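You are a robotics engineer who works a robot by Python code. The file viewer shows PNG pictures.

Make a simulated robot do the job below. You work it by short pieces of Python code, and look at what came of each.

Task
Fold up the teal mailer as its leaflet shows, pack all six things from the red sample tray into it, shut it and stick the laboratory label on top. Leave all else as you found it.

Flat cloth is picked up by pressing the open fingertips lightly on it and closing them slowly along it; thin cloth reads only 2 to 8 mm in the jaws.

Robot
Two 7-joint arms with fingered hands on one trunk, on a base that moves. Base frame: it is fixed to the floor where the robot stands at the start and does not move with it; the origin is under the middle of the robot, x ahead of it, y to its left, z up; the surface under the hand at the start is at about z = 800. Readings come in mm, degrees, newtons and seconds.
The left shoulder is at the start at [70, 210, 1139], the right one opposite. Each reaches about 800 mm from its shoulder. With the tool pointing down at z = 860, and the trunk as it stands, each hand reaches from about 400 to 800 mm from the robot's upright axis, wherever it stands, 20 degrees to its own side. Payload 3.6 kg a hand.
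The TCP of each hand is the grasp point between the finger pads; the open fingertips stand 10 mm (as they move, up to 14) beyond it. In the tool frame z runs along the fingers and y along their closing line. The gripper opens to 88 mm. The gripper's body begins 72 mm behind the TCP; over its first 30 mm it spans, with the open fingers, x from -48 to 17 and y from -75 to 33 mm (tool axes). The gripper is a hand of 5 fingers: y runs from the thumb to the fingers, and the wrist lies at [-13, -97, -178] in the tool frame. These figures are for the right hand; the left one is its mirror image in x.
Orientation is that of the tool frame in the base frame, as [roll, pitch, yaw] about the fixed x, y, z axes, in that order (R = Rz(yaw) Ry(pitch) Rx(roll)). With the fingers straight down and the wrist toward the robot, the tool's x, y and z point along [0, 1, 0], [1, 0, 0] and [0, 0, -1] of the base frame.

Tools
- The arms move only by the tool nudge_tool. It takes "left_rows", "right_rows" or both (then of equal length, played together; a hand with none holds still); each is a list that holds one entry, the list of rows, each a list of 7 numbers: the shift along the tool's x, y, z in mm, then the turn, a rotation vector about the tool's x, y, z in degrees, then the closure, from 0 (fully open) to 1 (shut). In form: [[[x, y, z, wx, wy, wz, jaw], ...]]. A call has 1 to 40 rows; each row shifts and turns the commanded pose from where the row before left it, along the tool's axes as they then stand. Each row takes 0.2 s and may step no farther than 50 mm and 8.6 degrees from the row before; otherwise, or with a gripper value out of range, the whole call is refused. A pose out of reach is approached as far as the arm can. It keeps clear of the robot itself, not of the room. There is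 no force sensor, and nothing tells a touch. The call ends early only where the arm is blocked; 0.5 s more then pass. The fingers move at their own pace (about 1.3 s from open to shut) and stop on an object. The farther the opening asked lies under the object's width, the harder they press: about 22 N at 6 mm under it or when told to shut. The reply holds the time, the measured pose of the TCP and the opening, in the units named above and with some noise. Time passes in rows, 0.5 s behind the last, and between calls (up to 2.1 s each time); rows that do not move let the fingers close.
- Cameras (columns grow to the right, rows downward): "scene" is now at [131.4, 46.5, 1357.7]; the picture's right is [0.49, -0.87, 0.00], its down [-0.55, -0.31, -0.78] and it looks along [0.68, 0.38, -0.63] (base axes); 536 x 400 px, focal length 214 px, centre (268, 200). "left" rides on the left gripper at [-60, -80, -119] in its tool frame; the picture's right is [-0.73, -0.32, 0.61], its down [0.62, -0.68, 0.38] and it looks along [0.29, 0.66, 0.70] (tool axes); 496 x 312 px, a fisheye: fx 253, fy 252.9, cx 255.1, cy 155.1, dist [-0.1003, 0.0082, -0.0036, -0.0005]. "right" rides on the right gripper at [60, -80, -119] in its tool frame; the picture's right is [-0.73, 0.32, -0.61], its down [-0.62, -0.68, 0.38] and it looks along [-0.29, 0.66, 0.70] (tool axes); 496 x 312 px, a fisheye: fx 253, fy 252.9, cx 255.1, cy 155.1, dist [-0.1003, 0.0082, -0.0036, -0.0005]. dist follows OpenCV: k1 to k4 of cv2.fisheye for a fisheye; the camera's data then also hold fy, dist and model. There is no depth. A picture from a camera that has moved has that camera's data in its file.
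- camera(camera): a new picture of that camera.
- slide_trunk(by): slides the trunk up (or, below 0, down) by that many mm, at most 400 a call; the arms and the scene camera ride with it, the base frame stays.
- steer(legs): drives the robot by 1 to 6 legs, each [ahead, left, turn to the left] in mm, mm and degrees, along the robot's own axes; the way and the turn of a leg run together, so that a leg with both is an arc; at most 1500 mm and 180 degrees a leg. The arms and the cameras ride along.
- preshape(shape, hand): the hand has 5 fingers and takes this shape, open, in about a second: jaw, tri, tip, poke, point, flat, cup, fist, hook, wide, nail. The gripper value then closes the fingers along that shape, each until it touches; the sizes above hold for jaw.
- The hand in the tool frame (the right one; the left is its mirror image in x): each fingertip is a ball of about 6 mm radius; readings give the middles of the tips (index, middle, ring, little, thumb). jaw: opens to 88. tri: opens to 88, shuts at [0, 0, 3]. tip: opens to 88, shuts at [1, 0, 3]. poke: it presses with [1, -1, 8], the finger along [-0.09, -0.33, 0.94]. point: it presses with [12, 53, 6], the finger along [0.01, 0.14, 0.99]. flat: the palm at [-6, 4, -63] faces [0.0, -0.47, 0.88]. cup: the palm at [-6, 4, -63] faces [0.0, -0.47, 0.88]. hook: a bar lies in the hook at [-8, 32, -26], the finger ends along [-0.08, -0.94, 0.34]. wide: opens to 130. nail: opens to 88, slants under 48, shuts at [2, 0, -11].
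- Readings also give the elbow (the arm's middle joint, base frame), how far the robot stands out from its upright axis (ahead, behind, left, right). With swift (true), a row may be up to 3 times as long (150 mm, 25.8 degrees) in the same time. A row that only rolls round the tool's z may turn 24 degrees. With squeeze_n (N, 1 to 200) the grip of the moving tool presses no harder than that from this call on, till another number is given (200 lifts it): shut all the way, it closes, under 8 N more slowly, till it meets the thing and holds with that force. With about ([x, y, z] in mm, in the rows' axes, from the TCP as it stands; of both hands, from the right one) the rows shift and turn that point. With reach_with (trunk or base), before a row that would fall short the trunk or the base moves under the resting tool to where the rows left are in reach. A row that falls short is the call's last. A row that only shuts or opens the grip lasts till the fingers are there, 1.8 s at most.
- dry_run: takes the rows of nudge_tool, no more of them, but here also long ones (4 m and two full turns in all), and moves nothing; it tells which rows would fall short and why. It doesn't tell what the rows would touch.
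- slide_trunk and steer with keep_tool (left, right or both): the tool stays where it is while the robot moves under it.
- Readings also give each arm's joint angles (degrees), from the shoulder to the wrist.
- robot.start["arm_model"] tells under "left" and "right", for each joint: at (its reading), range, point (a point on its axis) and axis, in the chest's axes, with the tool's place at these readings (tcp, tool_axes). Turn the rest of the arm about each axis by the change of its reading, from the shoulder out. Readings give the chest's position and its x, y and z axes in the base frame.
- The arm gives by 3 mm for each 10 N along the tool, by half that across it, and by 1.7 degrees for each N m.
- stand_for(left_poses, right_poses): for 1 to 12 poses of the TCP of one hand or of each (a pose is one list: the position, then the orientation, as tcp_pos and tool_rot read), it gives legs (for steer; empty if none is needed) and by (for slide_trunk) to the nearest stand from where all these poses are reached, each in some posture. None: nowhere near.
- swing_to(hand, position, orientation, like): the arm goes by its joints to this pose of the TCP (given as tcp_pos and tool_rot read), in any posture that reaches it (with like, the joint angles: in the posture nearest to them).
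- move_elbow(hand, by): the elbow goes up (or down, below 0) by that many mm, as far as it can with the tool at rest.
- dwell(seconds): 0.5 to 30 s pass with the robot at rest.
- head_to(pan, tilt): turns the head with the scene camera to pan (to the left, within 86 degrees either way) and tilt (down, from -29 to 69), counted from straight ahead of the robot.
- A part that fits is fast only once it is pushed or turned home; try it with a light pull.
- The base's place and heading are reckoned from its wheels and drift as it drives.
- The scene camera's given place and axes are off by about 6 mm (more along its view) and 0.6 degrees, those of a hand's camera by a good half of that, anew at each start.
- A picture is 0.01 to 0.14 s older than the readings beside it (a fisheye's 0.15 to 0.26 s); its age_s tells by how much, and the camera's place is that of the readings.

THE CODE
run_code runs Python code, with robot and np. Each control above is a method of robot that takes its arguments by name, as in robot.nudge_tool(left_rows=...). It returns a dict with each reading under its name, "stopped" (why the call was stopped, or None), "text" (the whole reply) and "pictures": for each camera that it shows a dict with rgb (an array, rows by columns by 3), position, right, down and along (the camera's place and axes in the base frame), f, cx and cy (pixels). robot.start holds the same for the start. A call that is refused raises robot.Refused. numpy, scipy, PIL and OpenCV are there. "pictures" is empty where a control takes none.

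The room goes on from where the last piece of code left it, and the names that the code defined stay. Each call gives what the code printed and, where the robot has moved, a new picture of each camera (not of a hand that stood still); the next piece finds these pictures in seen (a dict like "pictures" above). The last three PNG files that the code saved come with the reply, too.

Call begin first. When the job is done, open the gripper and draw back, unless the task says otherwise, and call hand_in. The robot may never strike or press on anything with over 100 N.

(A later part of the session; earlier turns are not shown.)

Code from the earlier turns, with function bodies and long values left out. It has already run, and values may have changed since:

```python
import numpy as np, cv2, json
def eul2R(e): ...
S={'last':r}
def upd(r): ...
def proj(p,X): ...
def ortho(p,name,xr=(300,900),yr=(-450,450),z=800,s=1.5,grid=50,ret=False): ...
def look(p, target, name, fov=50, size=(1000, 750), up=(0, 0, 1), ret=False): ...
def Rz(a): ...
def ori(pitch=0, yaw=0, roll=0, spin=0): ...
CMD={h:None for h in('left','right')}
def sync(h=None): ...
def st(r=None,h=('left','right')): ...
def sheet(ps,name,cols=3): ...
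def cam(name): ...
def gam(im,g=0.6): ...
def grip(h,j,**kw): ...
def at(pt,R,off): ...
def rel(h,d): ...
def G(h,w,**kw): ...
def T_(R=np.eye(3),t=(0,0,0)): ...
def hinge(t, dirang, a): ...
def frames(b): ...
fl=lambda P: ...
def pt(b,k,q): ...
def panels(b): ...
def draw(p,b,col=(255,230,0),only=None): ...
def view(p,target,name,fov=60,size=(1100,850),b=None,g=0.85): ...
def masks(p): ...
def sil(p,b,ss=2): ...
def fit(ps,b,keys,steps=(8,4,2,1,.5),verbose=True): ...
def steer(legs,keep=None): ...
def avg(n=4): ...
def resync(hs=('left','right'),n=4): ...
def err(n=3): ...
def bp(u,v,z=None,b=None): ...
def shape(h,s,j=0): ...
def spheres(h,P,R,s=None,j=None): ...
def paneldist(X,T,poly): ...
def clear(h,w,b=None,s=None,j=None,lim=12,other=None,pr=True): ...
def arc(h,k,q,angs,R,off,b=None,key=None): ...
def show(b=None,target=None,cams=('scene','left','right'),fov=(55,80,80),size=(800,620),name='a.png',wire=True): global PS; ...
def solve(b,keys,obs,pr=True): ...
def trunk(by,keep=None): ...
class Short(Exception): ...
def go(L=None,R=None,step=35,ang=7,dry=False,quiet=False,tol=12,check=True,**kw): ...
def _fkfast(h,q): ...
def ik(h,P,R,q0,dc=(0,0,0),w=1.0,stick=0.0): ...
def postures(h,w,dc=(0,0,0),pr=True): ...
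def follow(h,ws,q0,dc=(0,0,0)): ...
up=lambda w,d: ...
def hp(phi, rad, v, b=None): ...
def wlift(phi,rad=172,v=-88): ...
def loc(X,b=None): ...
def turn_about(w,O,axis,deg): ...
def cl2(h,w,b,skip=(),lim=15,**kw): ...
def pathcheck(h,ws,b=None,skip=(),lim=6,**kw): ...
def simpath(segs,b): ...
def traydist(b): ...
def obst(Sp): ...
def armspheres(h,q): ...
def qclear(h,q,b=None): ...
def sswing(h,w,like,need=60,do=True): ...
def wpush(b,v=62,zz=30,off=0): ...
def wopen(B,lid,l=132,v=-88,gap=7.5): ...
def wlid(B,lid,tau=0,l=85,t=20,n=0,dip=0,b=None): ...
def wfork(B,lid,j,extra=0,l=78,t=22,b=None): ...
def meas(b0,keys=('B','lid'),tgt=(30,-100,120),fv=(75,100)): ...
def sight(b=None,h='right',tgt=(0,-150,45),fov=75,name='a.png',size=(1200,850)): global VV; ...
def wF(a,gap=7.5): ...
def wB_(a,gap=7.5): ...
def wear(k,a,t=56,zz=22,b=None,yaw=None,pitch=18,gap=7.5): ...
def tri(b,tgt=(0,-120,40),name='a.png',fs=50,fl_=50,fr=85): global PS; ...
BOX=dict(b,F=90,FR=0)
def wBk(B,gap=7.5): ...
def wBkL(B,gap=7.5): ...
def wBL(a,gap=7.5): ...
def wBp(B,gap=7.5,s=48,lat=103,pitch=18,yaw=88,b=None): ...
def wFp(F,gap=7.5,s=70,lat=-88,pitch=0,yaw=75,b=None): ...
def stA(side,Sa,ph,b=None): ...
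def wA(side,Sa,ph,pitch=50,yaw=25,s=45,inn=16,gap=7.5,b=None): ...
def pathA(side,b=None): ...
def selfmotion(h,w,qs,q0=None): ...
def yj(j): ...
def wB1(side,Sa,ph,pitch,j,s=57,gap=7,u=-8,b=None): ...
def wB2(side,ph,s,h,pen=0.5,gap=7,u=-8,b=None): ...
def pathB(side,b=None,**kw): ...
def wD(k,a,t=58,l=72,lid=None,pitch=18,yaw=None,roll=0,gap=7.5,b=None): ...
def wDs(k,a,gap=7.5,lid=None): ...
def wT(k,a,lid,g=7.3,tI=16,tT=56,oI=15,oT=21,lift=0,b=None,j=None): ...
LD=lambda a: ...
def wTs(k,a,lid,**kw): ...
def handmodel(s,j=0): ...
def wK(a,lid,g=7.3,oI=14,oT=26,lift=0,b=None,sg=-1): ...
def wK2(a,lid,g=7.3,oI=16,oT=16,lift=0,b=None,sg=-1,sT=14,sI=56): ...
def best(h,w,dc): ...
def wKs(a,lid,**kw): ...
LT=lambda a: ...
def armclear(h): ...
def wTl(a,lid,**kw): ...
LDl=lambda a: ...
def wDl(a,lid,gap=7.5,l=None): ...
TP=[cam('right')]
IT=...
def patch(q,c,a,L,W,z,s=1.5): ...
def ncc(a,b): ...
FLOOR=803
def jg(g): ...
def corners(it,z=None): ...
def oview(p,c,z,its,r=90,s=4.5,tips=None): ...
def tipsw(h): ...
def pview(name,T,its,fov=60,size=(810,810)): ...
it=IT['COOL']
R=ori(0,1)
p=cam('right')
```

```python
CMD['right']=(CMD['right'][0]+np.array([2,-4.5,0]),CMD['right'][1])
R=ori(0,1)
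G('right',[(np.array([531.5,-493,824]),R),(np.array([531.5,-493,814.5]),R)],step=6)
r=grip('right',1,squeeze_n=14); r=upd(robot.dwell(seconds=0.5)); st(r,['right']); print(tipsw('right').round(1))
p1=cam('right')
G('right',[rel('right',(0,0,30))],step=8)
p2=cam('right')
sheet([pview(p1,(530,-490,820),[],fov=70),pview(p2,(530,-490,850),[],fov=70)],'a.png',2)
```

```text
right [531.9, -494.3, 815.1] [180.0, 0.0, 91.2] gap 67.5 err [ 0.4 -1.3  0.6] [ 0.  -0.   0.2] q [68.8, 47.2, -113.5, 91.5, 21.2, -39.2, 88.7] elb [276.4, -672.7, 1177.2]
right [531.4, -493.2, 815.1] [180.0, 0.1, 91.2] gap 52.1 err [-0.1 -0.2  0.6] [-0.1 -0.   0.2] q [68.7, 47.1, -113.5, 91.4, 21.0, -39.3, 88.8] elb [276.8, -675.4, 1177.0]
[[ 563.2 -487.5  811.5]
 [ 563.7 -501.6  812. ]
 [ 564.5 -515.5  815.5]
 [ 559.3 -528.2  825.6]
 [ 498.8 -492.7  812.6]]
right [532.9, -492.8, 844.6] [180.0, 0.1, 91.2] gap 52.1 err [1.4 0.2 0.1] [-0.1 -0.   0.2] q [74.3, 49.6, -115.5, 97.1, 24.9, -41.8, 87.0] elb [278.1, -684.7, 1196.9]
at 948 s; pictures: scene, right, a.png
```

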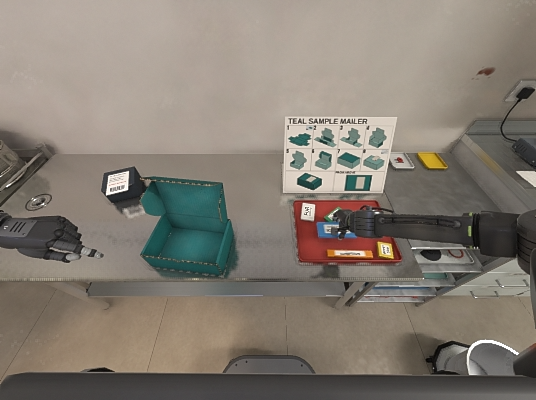

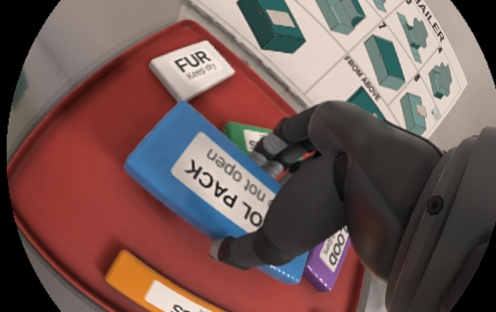

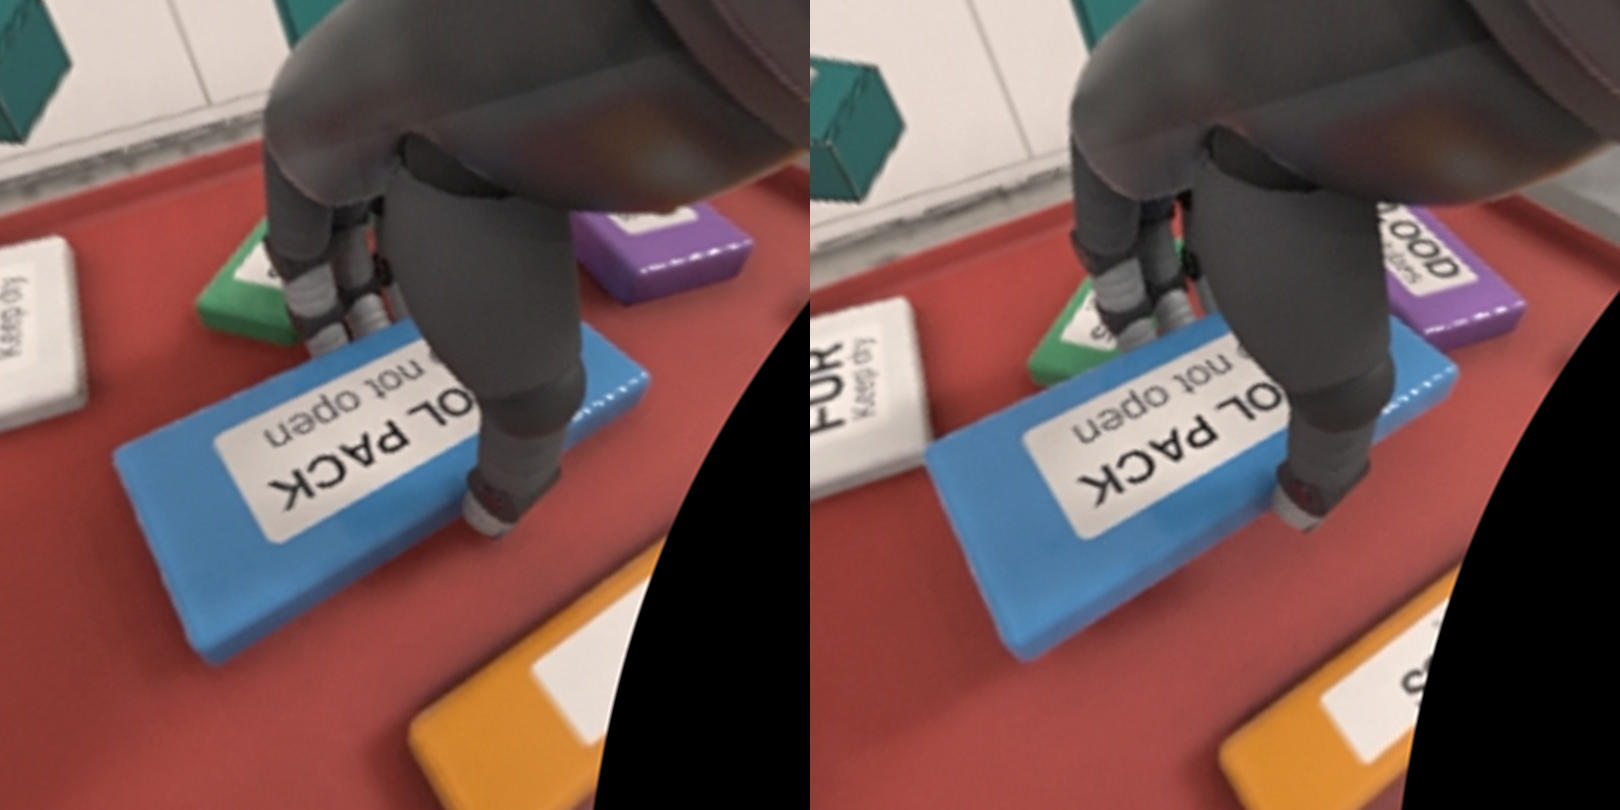

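```python
def basep(): return np.array(S['last']['robot x, y, heading'])
def carry(z=935,yaw=0): 
    B=basep(); return (np.array([408,B[1]-130,z],float),ori(0,yaw))
def drive_to(x,y):
    B=basep(); d=Rz(-B[2])@np.array([x-B[0],y-B[1],0]); r=upd(robot.steer(legs=[[float(d[0]),float(d[1]),float(-B[2])]]))
    r=upd(robot.dwell(seconds=0.5))
    for h in('left','right'): sync(h)
    print('base',r['robot x, y, heading'],'chest',r['chest position'],r.get('stopped'),'gap',r['right_finger_gap'])
G('right',[rel('right',(0,0,50)),carry()],step=25)
drive_to(0,45)
p=cam('scene'); pl=cam('left'); pr=cam('right')
b=fit([p,pr],BOX,['x','y','th'],steps=(4,2,1,.5))
T=pt(b,'base',(20,0,100))
sheet([view(p,T,None,fov=50,size=(800,620),b=b),view(pr,pt(b,'base',(20,20,50)),None,fov=90,size=(800,620),b=b)],'a.png',2)
```

```text
right [406.6, -387.6, 935.1] [179.5, -0.2, 90.0] gap 51.6 err [-1.4 -1.4  0.1] [ 0.2 -0.5 -0. ] q [77.7, 47.7, -113.1, 133.2, 22.2, -77.6, 101.7] elb [287.7, -676.9, 1209.4]
base [-4.7, 39.5, 0.1] chest [-0.5, 40.5, 1268.9] None gap 52.4
{'x': 474.5, 'y': 5.7, 'th': -7.2} cost 13180
at 954 s; pictures: scene, right, left, a.png
```

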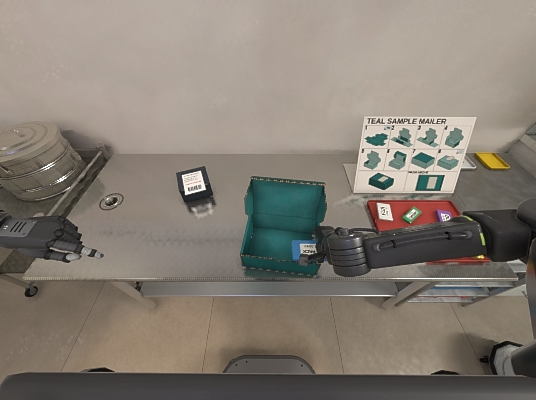

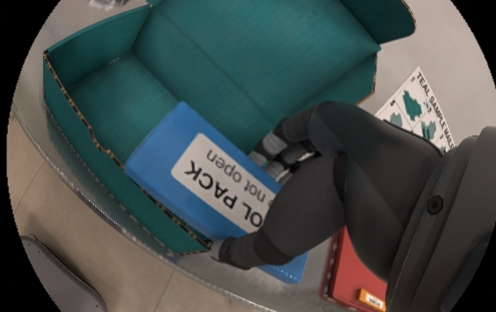

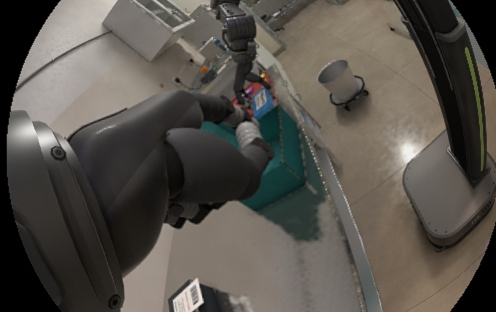

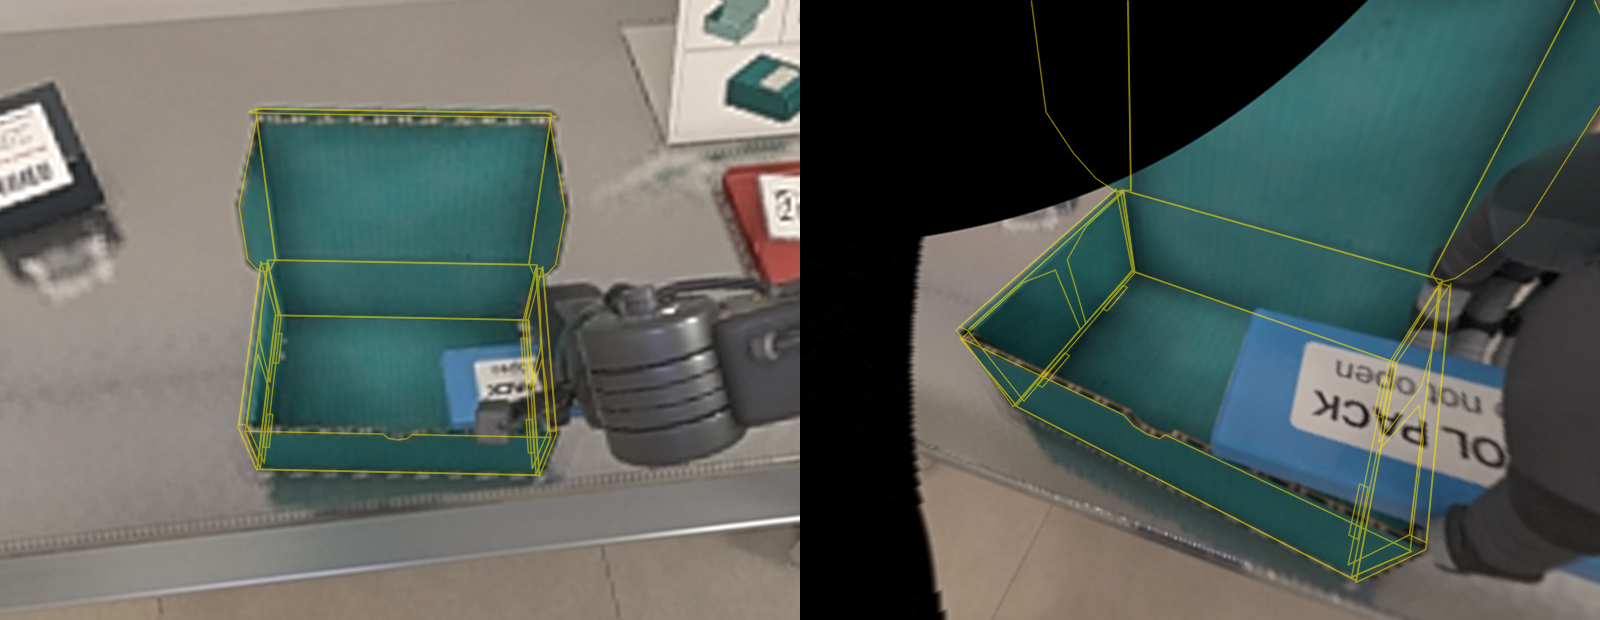

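```python
BOX.update(x=b['x'],y=b['y'],th=b['th'])
def place_path(u,v,z,pitch=0,yaw=0):
    R=ori(pitch,BOX['th']+yaw); R0_=ori(0,BOX['th']+yaw)
    return [(bp(min(u,-20),v,930),R0_),(bp(min(u,5),v,900),R),(bp(u,v,max(z+14,860)),R),(bp(u,v,z+10),R)]
ws=place_path(20,-37.5,815)
pathcheck('right',ws,BOX,lim=6,j=jg(54))
G('right',ws,step=18)
print(armclear('right'))
pr=cam('right'); p=cam('scene')
sheet([view(p,pt(BOX,'base',(10,0,40)),None,fov=32,size=(800,620),b=BOX),view(pr,pt(BOX,'base',(20,0,20)),None,fov=95,size=(800,620),b=BOX)],'a.png',2)
```

```text
right path 15 steps; worst []
right [489.7, -34.2, 824.1] [-179.9, 0.2, 82.9] gap 52.4 err [ 0.1 -0.2 -0.9] [-0.2  0.1  0.1] q [74.5, 23.1, -121.6, 97.3, 25.7, -65.1, 113.9] elb [344.4, -266.0, 1178.2]
{'table': 155, 'box': 69}
at 957 s; pictures: scene, right, a.png
```

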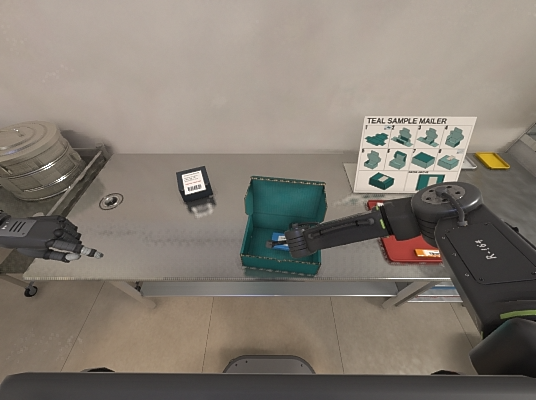

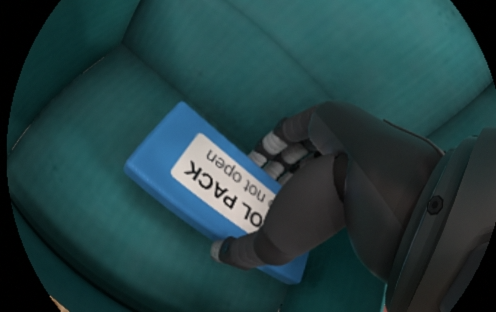

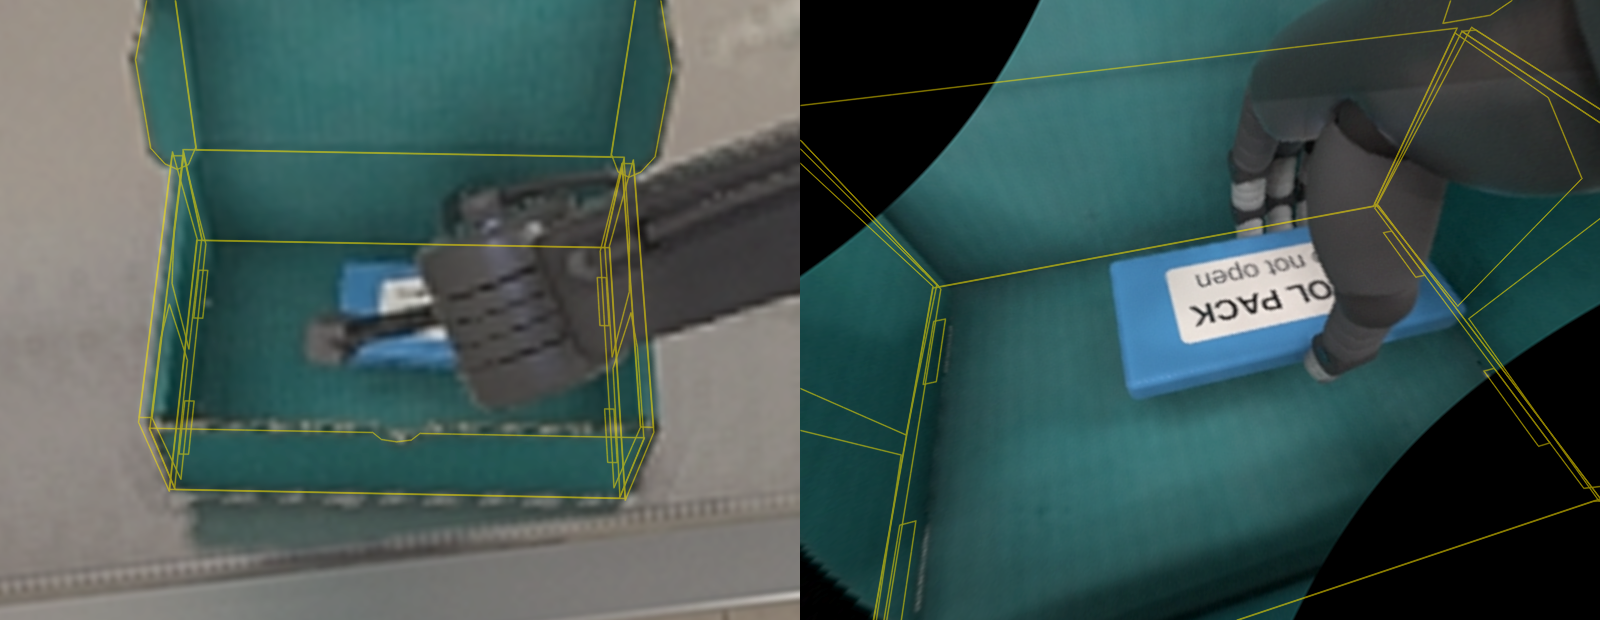

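```python
def release_out(u,v,z,W,pitch=0,yaw=0,extra=8):
    R=ori(pitch,BOX['th']+yaw)
    G('right',[(bp(u,v,z),R)],step=4)
    grip('right',jg(W+extra)); r=upd(robot.dwell(seconds=0.5)); print('gap',r['right_finger_gap'])
    G('right',[(bp(u,v,z+26),R)],step=9,quiet=True)
    G('right',[(bp(min(u,8),v,885),R),(bp(min(u,-15),v,925),ori(0,BOX['th']))],step=20)
release_out(20,-38.5,815.5,54)
pr=cam('right'); p=cam('scene')
b=fit([p,pr],BOX,['x','y','th'],steps=(2,1,.5))
sheet([view(p,pt(BOX,'base',(10,0,40)),None,fov=32,size=(800,620),b=b),view(pr,pt(BOX,'base',(20,0,20)),None,fov=80,size=(800,620),b=b)],'a.png',2)
```

```text
right [488.4, -32.6, 813.9] [180.0, 0.1, 82.9] gap 52.4 err [-1.1  2.4 -1.6] [-0.1  0.   0.1] q [73.9, 22.3, -122.7, 95.9, 25.1, -64.1, 114.9] elb [343.8, -262.7, 1171.0]
gap 63.5
right [456.3, -30.0, 924.3] [180.0, 0.1, 82.9] gap 63.5 err [ 1.5  0.6 -0.7] [-0.1  0.   0.1] q [87.5, 27.8, -120.5, 117.7, 34.4, -76.0, 115.6] elb [349.3, -291.0, 1240.4]
{'x': 478.5, 'y': 5.2, 'th': -6.8} cost 10528
at 962 s; pictures: scene, right, a.png
```

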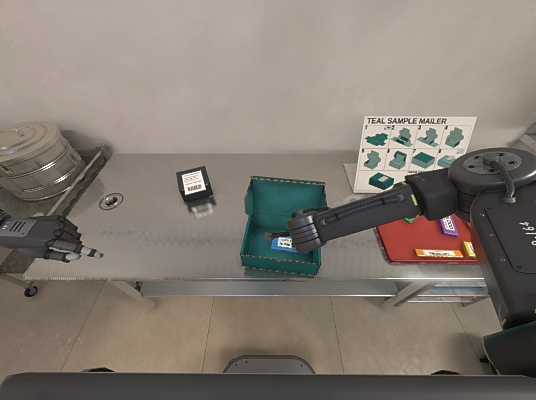

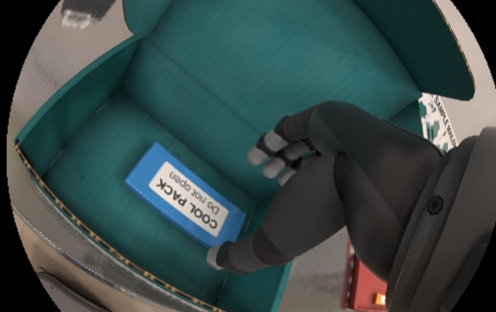

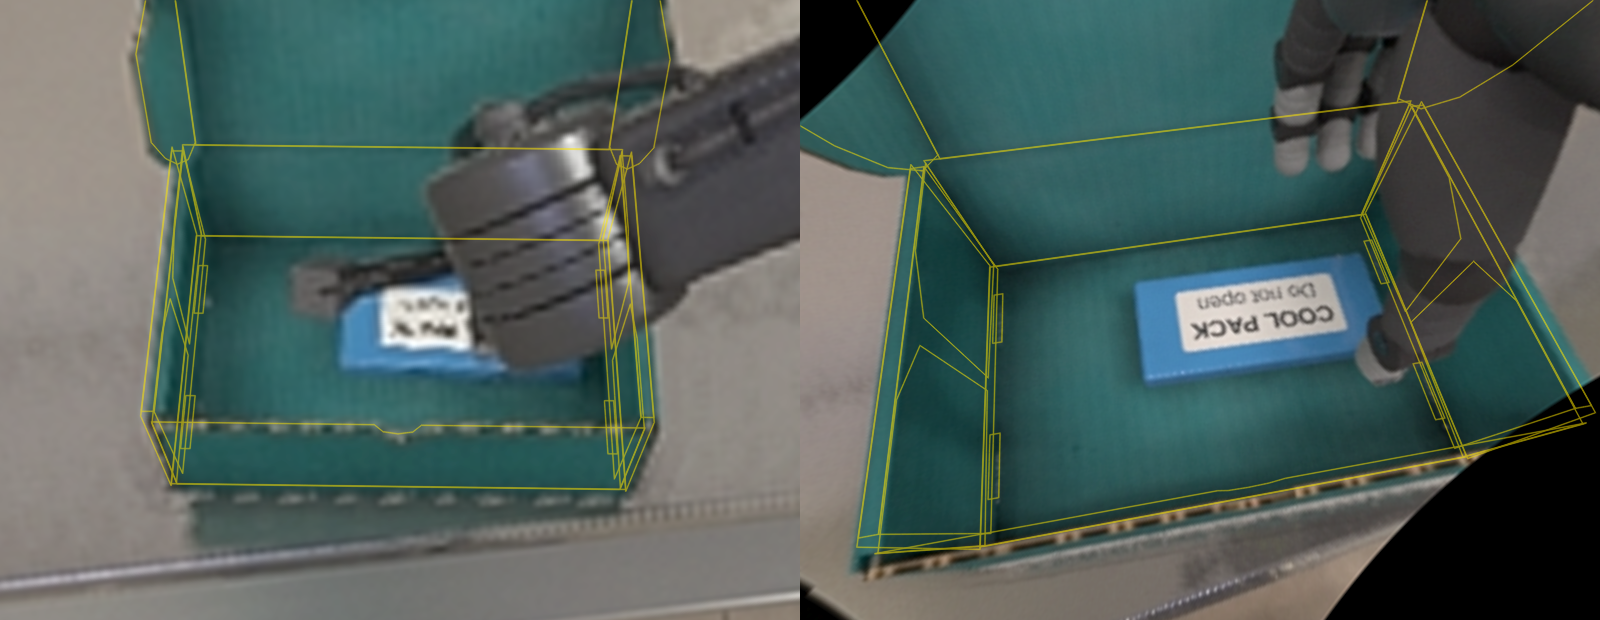

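```python
G('right',[(np.array([415,-50,935.]),ori(0,-3)),carry()],step=30)
drive_to(0,-270)
G('right',[(np.array([470,-545,900.]),ori(0,-1),jg(36))],step=30)
upd(robot.dwell(seconds=0.5)); p=cam('right'); it=IT['EAR']; del_=IT.pop('COOL'); DONE={'COOL':del_}
sheet([oview(p,it['c'],FLOOR+it['H'],IT.values(),r=100,s=4),oview(p,(600,-470),FLOOR+14,IT.values(),r=100,s=4)],'a.png',2)
```

```text
right [406.8, -92.0, 935.7] [179.8, 0.1, 90.0] gap 63.5 err [-1.2 -1.5  0.7] [-0.1 -0.2  0. ] q [90.8, 42.4, -127.4, 132.6, 24.5, -72.9, 111.7] elb [310.0, -360.1, 1258.1]
base [-0.7, -274.6, 0.3] chest [2.0, -273.4, 1270.4] None gap 63.5
right [471.0, -548.3, 900.4] [179.7, 0.1, 89.0] gap 35.9 err [ 1.  -3.3  0.4] [-0.1 -0.3  0. ] q [84.8, 64.7, -123.3, 116.5, 22.8, -47.1, 88.8] elb [222.9, -750.9, 1245.0]
at 969 s; pictures: scene, right, left, a.png
```

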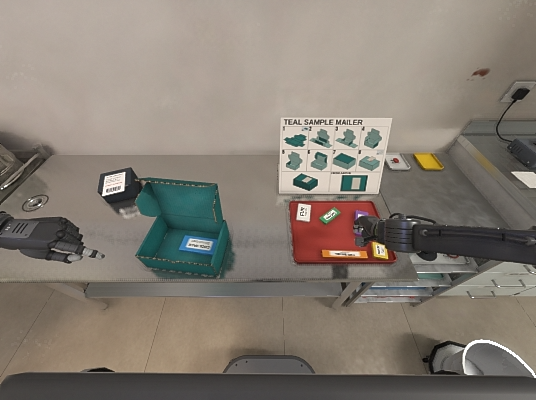

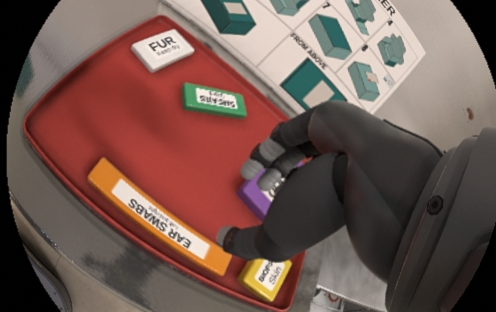

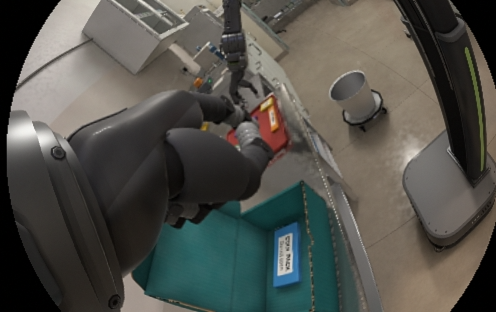

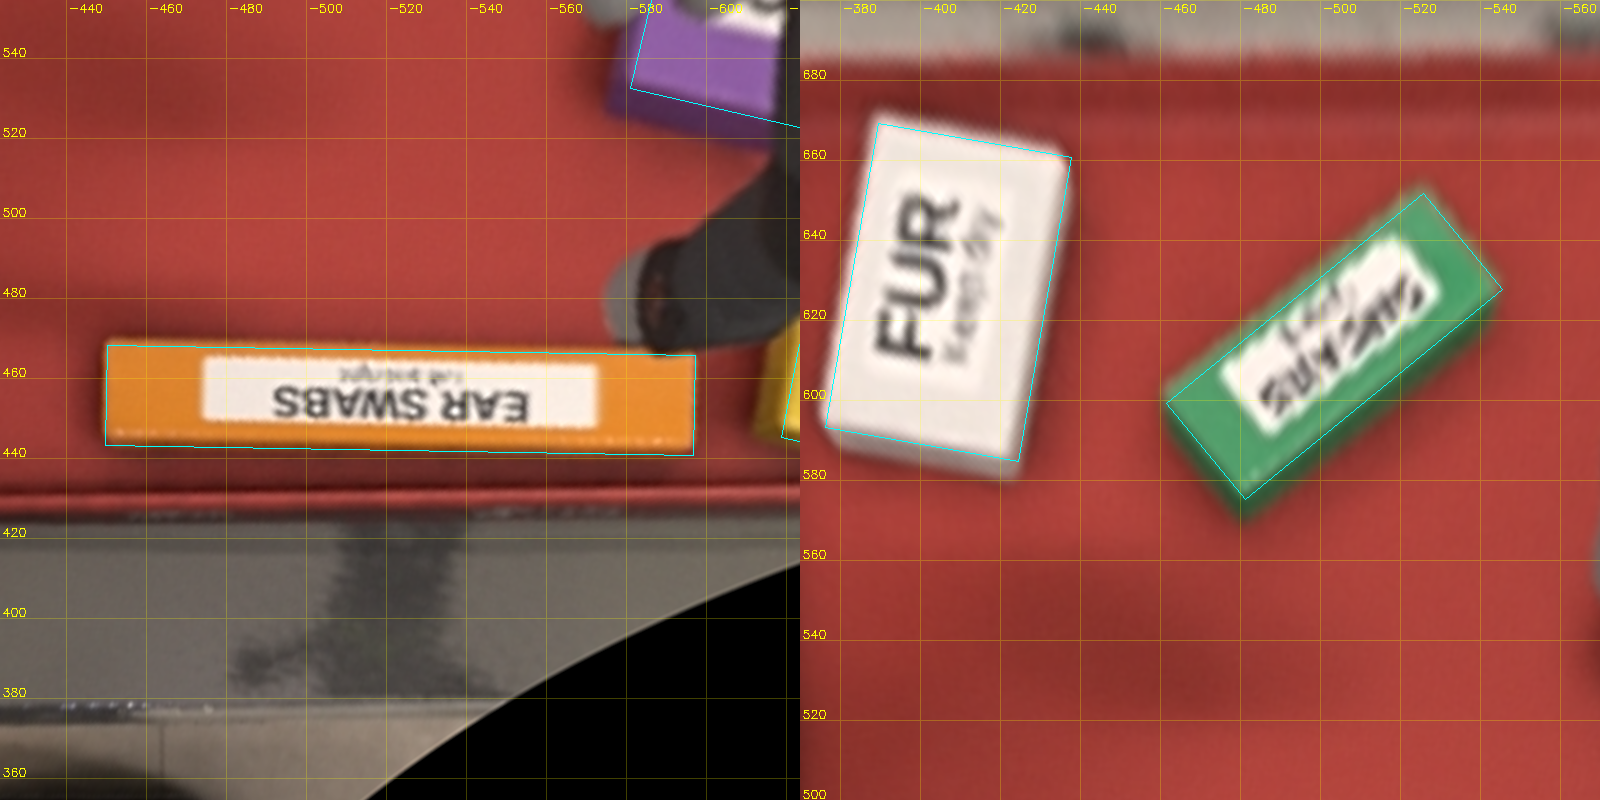

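```python
R=ori(0,-1)
G('right',[(np.array([461,-521,850.]),R),(np.array([461,-521,832.]),R)],step=20)
r=upd(robot.dwell(seconds=0.5)); t=tipsw('right'); print(t.round(1))
d=np.array([438.2,-523.4,829])-t[4]; print(d)
P=CMD['right'][0]+d
G('right',[(P+[0,0,-5],R),(P+[2,0,-8],R),(P+[8,0,-10],R),(P+[15,0,-12],R)],step=3)
p1=cam('right'); print(tipsw('right').round(1))
sheet([oview(p1,(465,-510),FLOOR+15,[it],tips=tipsw('right')),pview(p1,(460,-520,815),[it],fov=70)],'a.png',2)
```

```text
right [461.8, -523.1, 833.0] [179.7, 0.1, 89.0] gap 36.6 err [ 0.8 -2.1  1. ] [-0.1 -0.3  0. ] q [72.0, 56.6, -120.3, 109.2, 11.5, -47.7, 99.3] elb [245.8, -727.0, 1200.2]
[[ 485.8 -519.   830. ]
 [ 486.1 -534.1  829.9]
 [ 486.8 -546.8  833.4]
 [ 487.1 -559.3  843.1]
 [ 437.1 -522.9  830.7]]
[ 1.1 -0.5 -1.7]
right [477.9, -524.3, 818.2] [179.8, 0.1, 89.0] gap 37.1 err [ 0.8 -2.8 -0.1] [-0.1 -0.2  0. ] q [71.7, 53.6, -121.2, 103.7, 11.7, -44.7, 100.5] elb [259.9, -714.5, 1194.3]
[[ 501.8 -520.1  815.2]
 [ 502.1 -535.2  815.1]
 [ 502.8 -547.9  818.5]
 [ 503.1 -560.4  828.3]
 [ 453.1 -524.   815.9]]
at 973 s; pictures: scene, right, a.png
```

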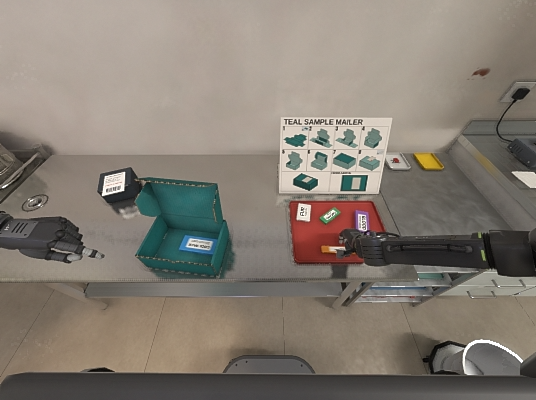

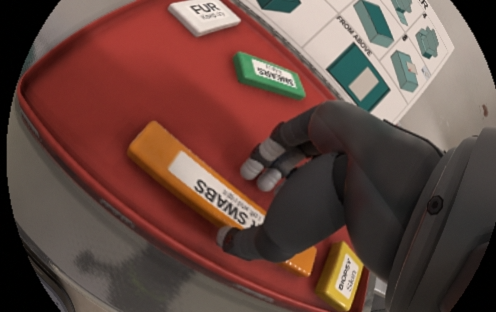

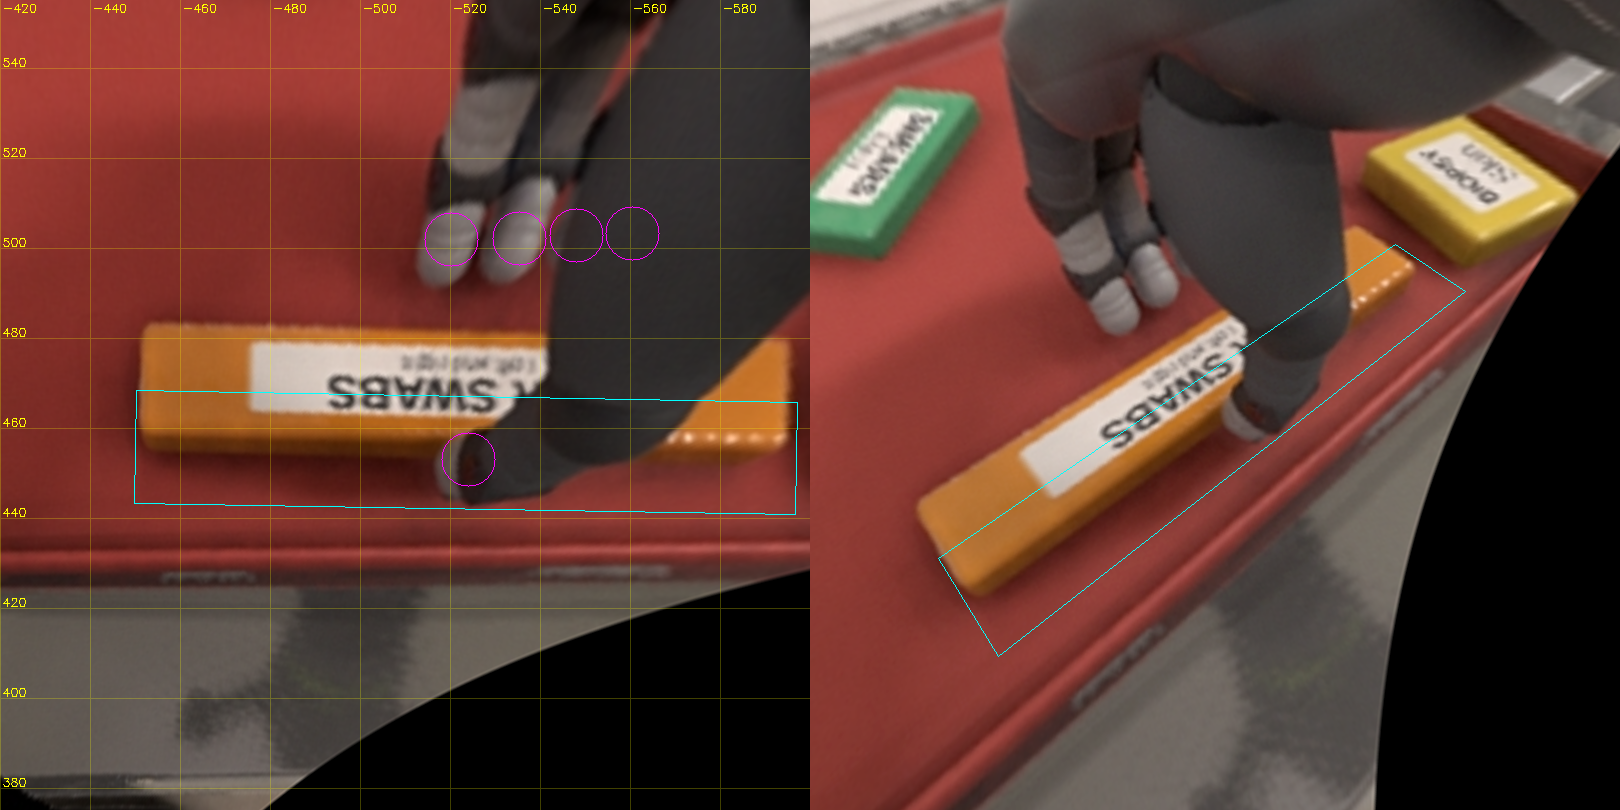

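```python
P=CMD['right'][0]
G('right',[(P+[-5,2,0],R),(P+[-6,2,-4.3],R)],step=3)
r=grip('right',1,squeeze_n=10); r=upd(robot.dwell(seconds=0.5)); st(r,['right']); zg=r['right_tcp_pos'][2]
p1=cam('right')
G('right',[rel('right',(0,0,30))],step=8)
p2=cam('right')
sheet([pview(p1,(470,-520,820),[],fov=70),pview(p2,(470,-520,850),[],fov=70)],'a.png',2)
```

```text
right [471.3, -521.7, 814.8] [179.7, 0.1, 89.0] gap 37.1 err [ 0.2 -2.2  0.8] [-0.1 -0.3  0. ] q [70.6, 53.6, -120.9, 104.2, 10.4, -45.4, 101.3] elb [255.9, -714.8, 1189.3]
right [471.3, -521.8, 814.7] [179.7, 0.2, 89.0] gap 19.5 err [ 0.2 -2.3  0.7] [-0.2 -0.3  0. ] q [70.6, 53.6, -120.9, 104.1, 10.4, -45.4, 101.3] elb [254.4, -717.7, 1190.8]
right [471.4, -522.8, 843.5] [179.7, 0.1, 89.0] gap 19.4 err [ 0.3 -3.3 -0.5] [-0.1 -0.3  0. ] q [74.3, 56.6, -120.5, 109.3, 14.3, -47.5, 97.5] elb [248.8, -726.9, 1204.6]
at 978 s; pictures: scene, right, a.png
```

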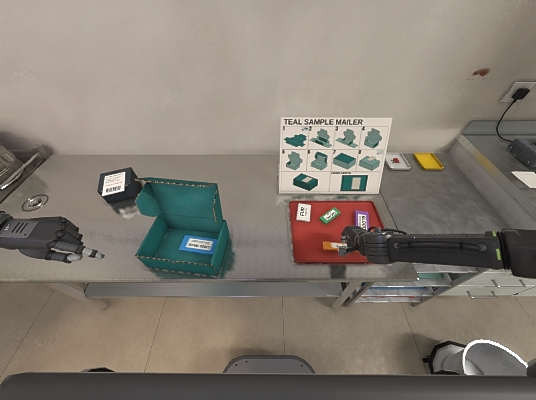

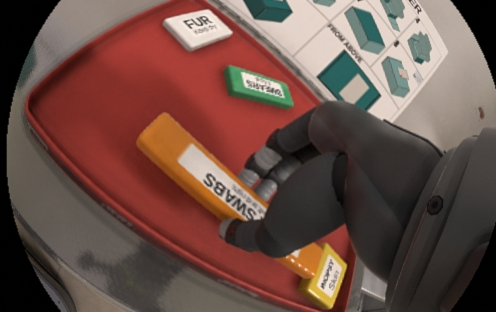

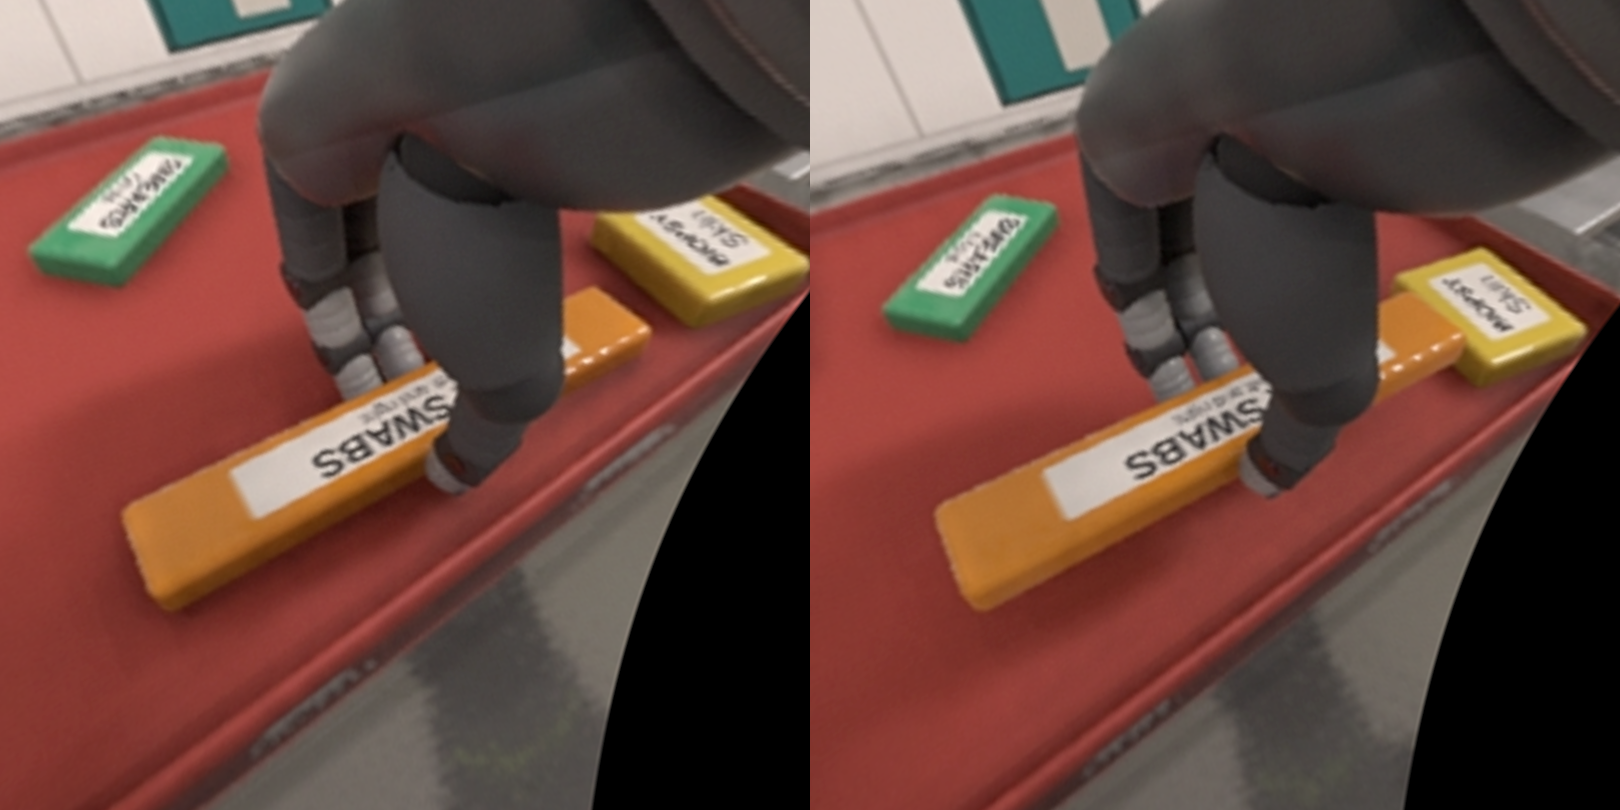

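```python
G('right',[rel('right',(0,0,50)),carry()],step=25)
drive_to(0,45)
p=cam('scene'); pr=cam('right')
b=fit([p,pr],BOX,['x','y','th','lid'],steps=(2,1,.5))
INB={'COOL':dict(u=19,v=-31,L=128,W=54,z0=802,H=17)}
def itemclear(h,w,j,b=None,s=None):
    Sp,nm=spheres(h,np.array(w[0],float),w[1],s,j); Lc=np.array([loc(q,b) for q in Sp[:,:3]]); Lc[:,2]=Sp[:,2]; out={}
    for k,it in INB.items():
        d=np.abs(Lc-[it['u'],it['v'],it['z0']+it['H']/2])-[it['W']/2,it['L']/2,it['H']/2]
        dd=np.linalg.norm(np.maximum(d,0),axis=1)+np.minimum(d.max(1),0)-Sp[:,3]; out[k]=(round(float(dd.min()),1),nm[dd.argmin()])
    return out
for pitch in(-8,-14):
  for u in(-34,-38,-42,-46):
    w=(bp(u,-15,817),ori(pitch,BOX['th'])); print(pitch,u,cl2('right',w,BOX,skip=('table',),lim=8,j=jg(29)),itemclear('right',w,jg(29)))
T=pt(b,'base',(20,0,100))
sheet([view(p,T,None,fov=50,size=(800,620),b=b),view(pr,pt(b,'base',(20,20,50)),None,fov=90,size=(800,620),b=b)],'a.png',2)
```

```text
right [406.3, -407.0, 933.0] [179.9, 0.0, 90.1] gap 19.8 err [-1.7 -2.4 -2. ] [ 0.  -0.1  0.1] q [79.9, 47.3, -116.6, 132.7, 22.2, -76.1, 103.5] elb [291.0, -692.1, 1223.1]
base [1.6, 50.1, 0.1] chest [4.2, 49.5, 1273.1] None gap 17.3
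{'x': 474.5, 'y': 3.7, 'th': -6.3, 'lid': -9.5} cost 10248
-8 -34 [(2.9, 'base', 'f0'), (2.9, 'base', 'f1'), (5.8, 'base', 'f2'), (6.7, 'F', 'thb')] {'COOL': (-3.6, 'f0')}
-8 -38 [(2.7, 'F', 'thb'), (2.9, 'base', 'f0'), (2.9, 'base', 'f1'), (5.8, 'base', 'f2'), (7.7, 'F', 'th')] {'COOL': (-0.5, 'f0')}
-8 -42 [(-1.3, 'F', 'thb'), (2.9, 'base', 'f0'), (2.9, 'base', 'f1'), (3.7, 'F', 'th'), (5.8, 'base', 'f2')] {'COOL': (3.2, 'f0')}
-8 -46 [(-5.3, 'F', 'thb'), (-0.3, 'F', 'th'), (2.9, 'base', 'f0'), (2.9, 'base', 'f1'), (5.8, 'base', 'f2')] {'COOL': (6.4, 'f0')}
-14 -34 [(0.8, 'base', 'f0'), (0.8, 'base', 'f1'), (3.7, 'base', 'f2')] {'COOL': (-5.5, 'f0')}
-14 -38 [(0.8, 'base', 'f0'), (0.8, 'base', 'f1'), (3.7, 'base', 'f2'), (7.7, 'F', 'thb')] {'COOL': (-1.8, 'f0')}
-14 -42 [(0.8, 'base', 'f0'), (0.8, 'base', 'f1'), (3.7, 'F', 'thb'), (3.7, 'base', 'f2'), (7.1, 'F', 'th')] {'COOL': (0.9, 'f0')}
-14 -46 [(-0.3, 'F', 'thb'), (0.8, 'base', 'f0'), (0.8, 'base', 'f1'), (3.1, 'F', 'th'), (3.7, 'base', 'f2')] {'COOL': (3.5, 'f0')}
at 983 s; pictures: scene, right, left, a.png
```

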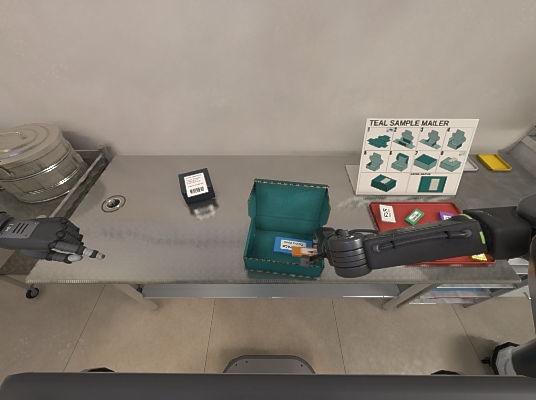

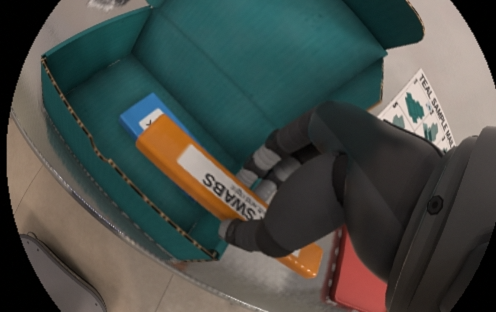

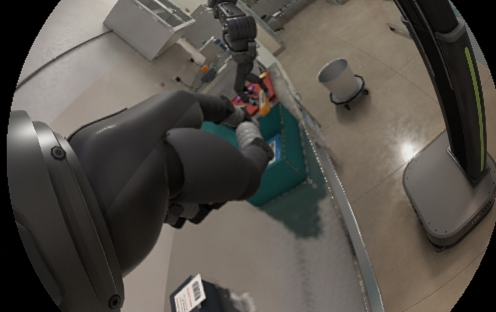

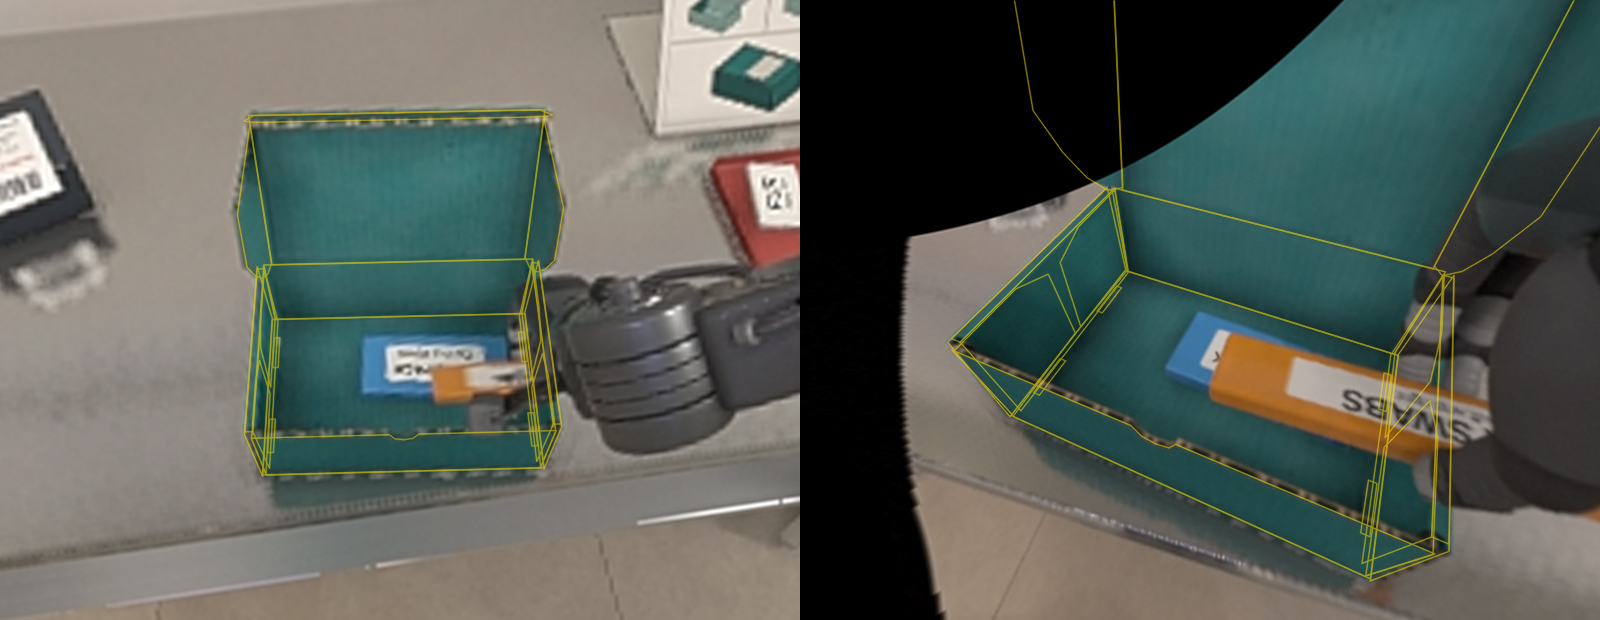

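```python
BOX.update(x=474.3,y=4.0,th=-6.6,lid=-9.5)
R=ori(-12,BOX['th'])
ws=[(bp(-40,-5,930),ori(-5,BOX['th'])),(bp(-36,-5,890),R),(bp(-38,-5,850),R),(bp(-40,-5,828),R)]
pathcheck('right',ws,BOX,lim=6,j=jg(20))
G('right',ws,step=18)
print(armclear('right'))
pr=cam('right'); p=cam('scene'); pl=cam('left')
sheet([view(p,pt(BOX,'base',(10,0,40)),None,fov=32,size=(800,620),b=BOX),view(pr,pt(BOX,'base',(-30,0,20)),None,fov=95,size=(800,620),b=BOX),view(pl,pt(BOX,'base',(-60,0,60)),None,fov=35,size=(800,620),b=BOX)],'a.png',2)
```

```text
right path 15 steps; worst []
right [433.2, 1.8, 828.7] [-168.3, -0.1, 83.5] gap 17.7 err [-0.8 -1.8  0.7] [ 0.1 -0.3  0.1] q [76.7, 20.5, -123.2, 102.6, 38.2, -64.6, 113.4] elb [361.3, -245.6, 1188.2]
{'table': 175, 'box': 92}
at 986 s; pictures: scene, right, a.png
```

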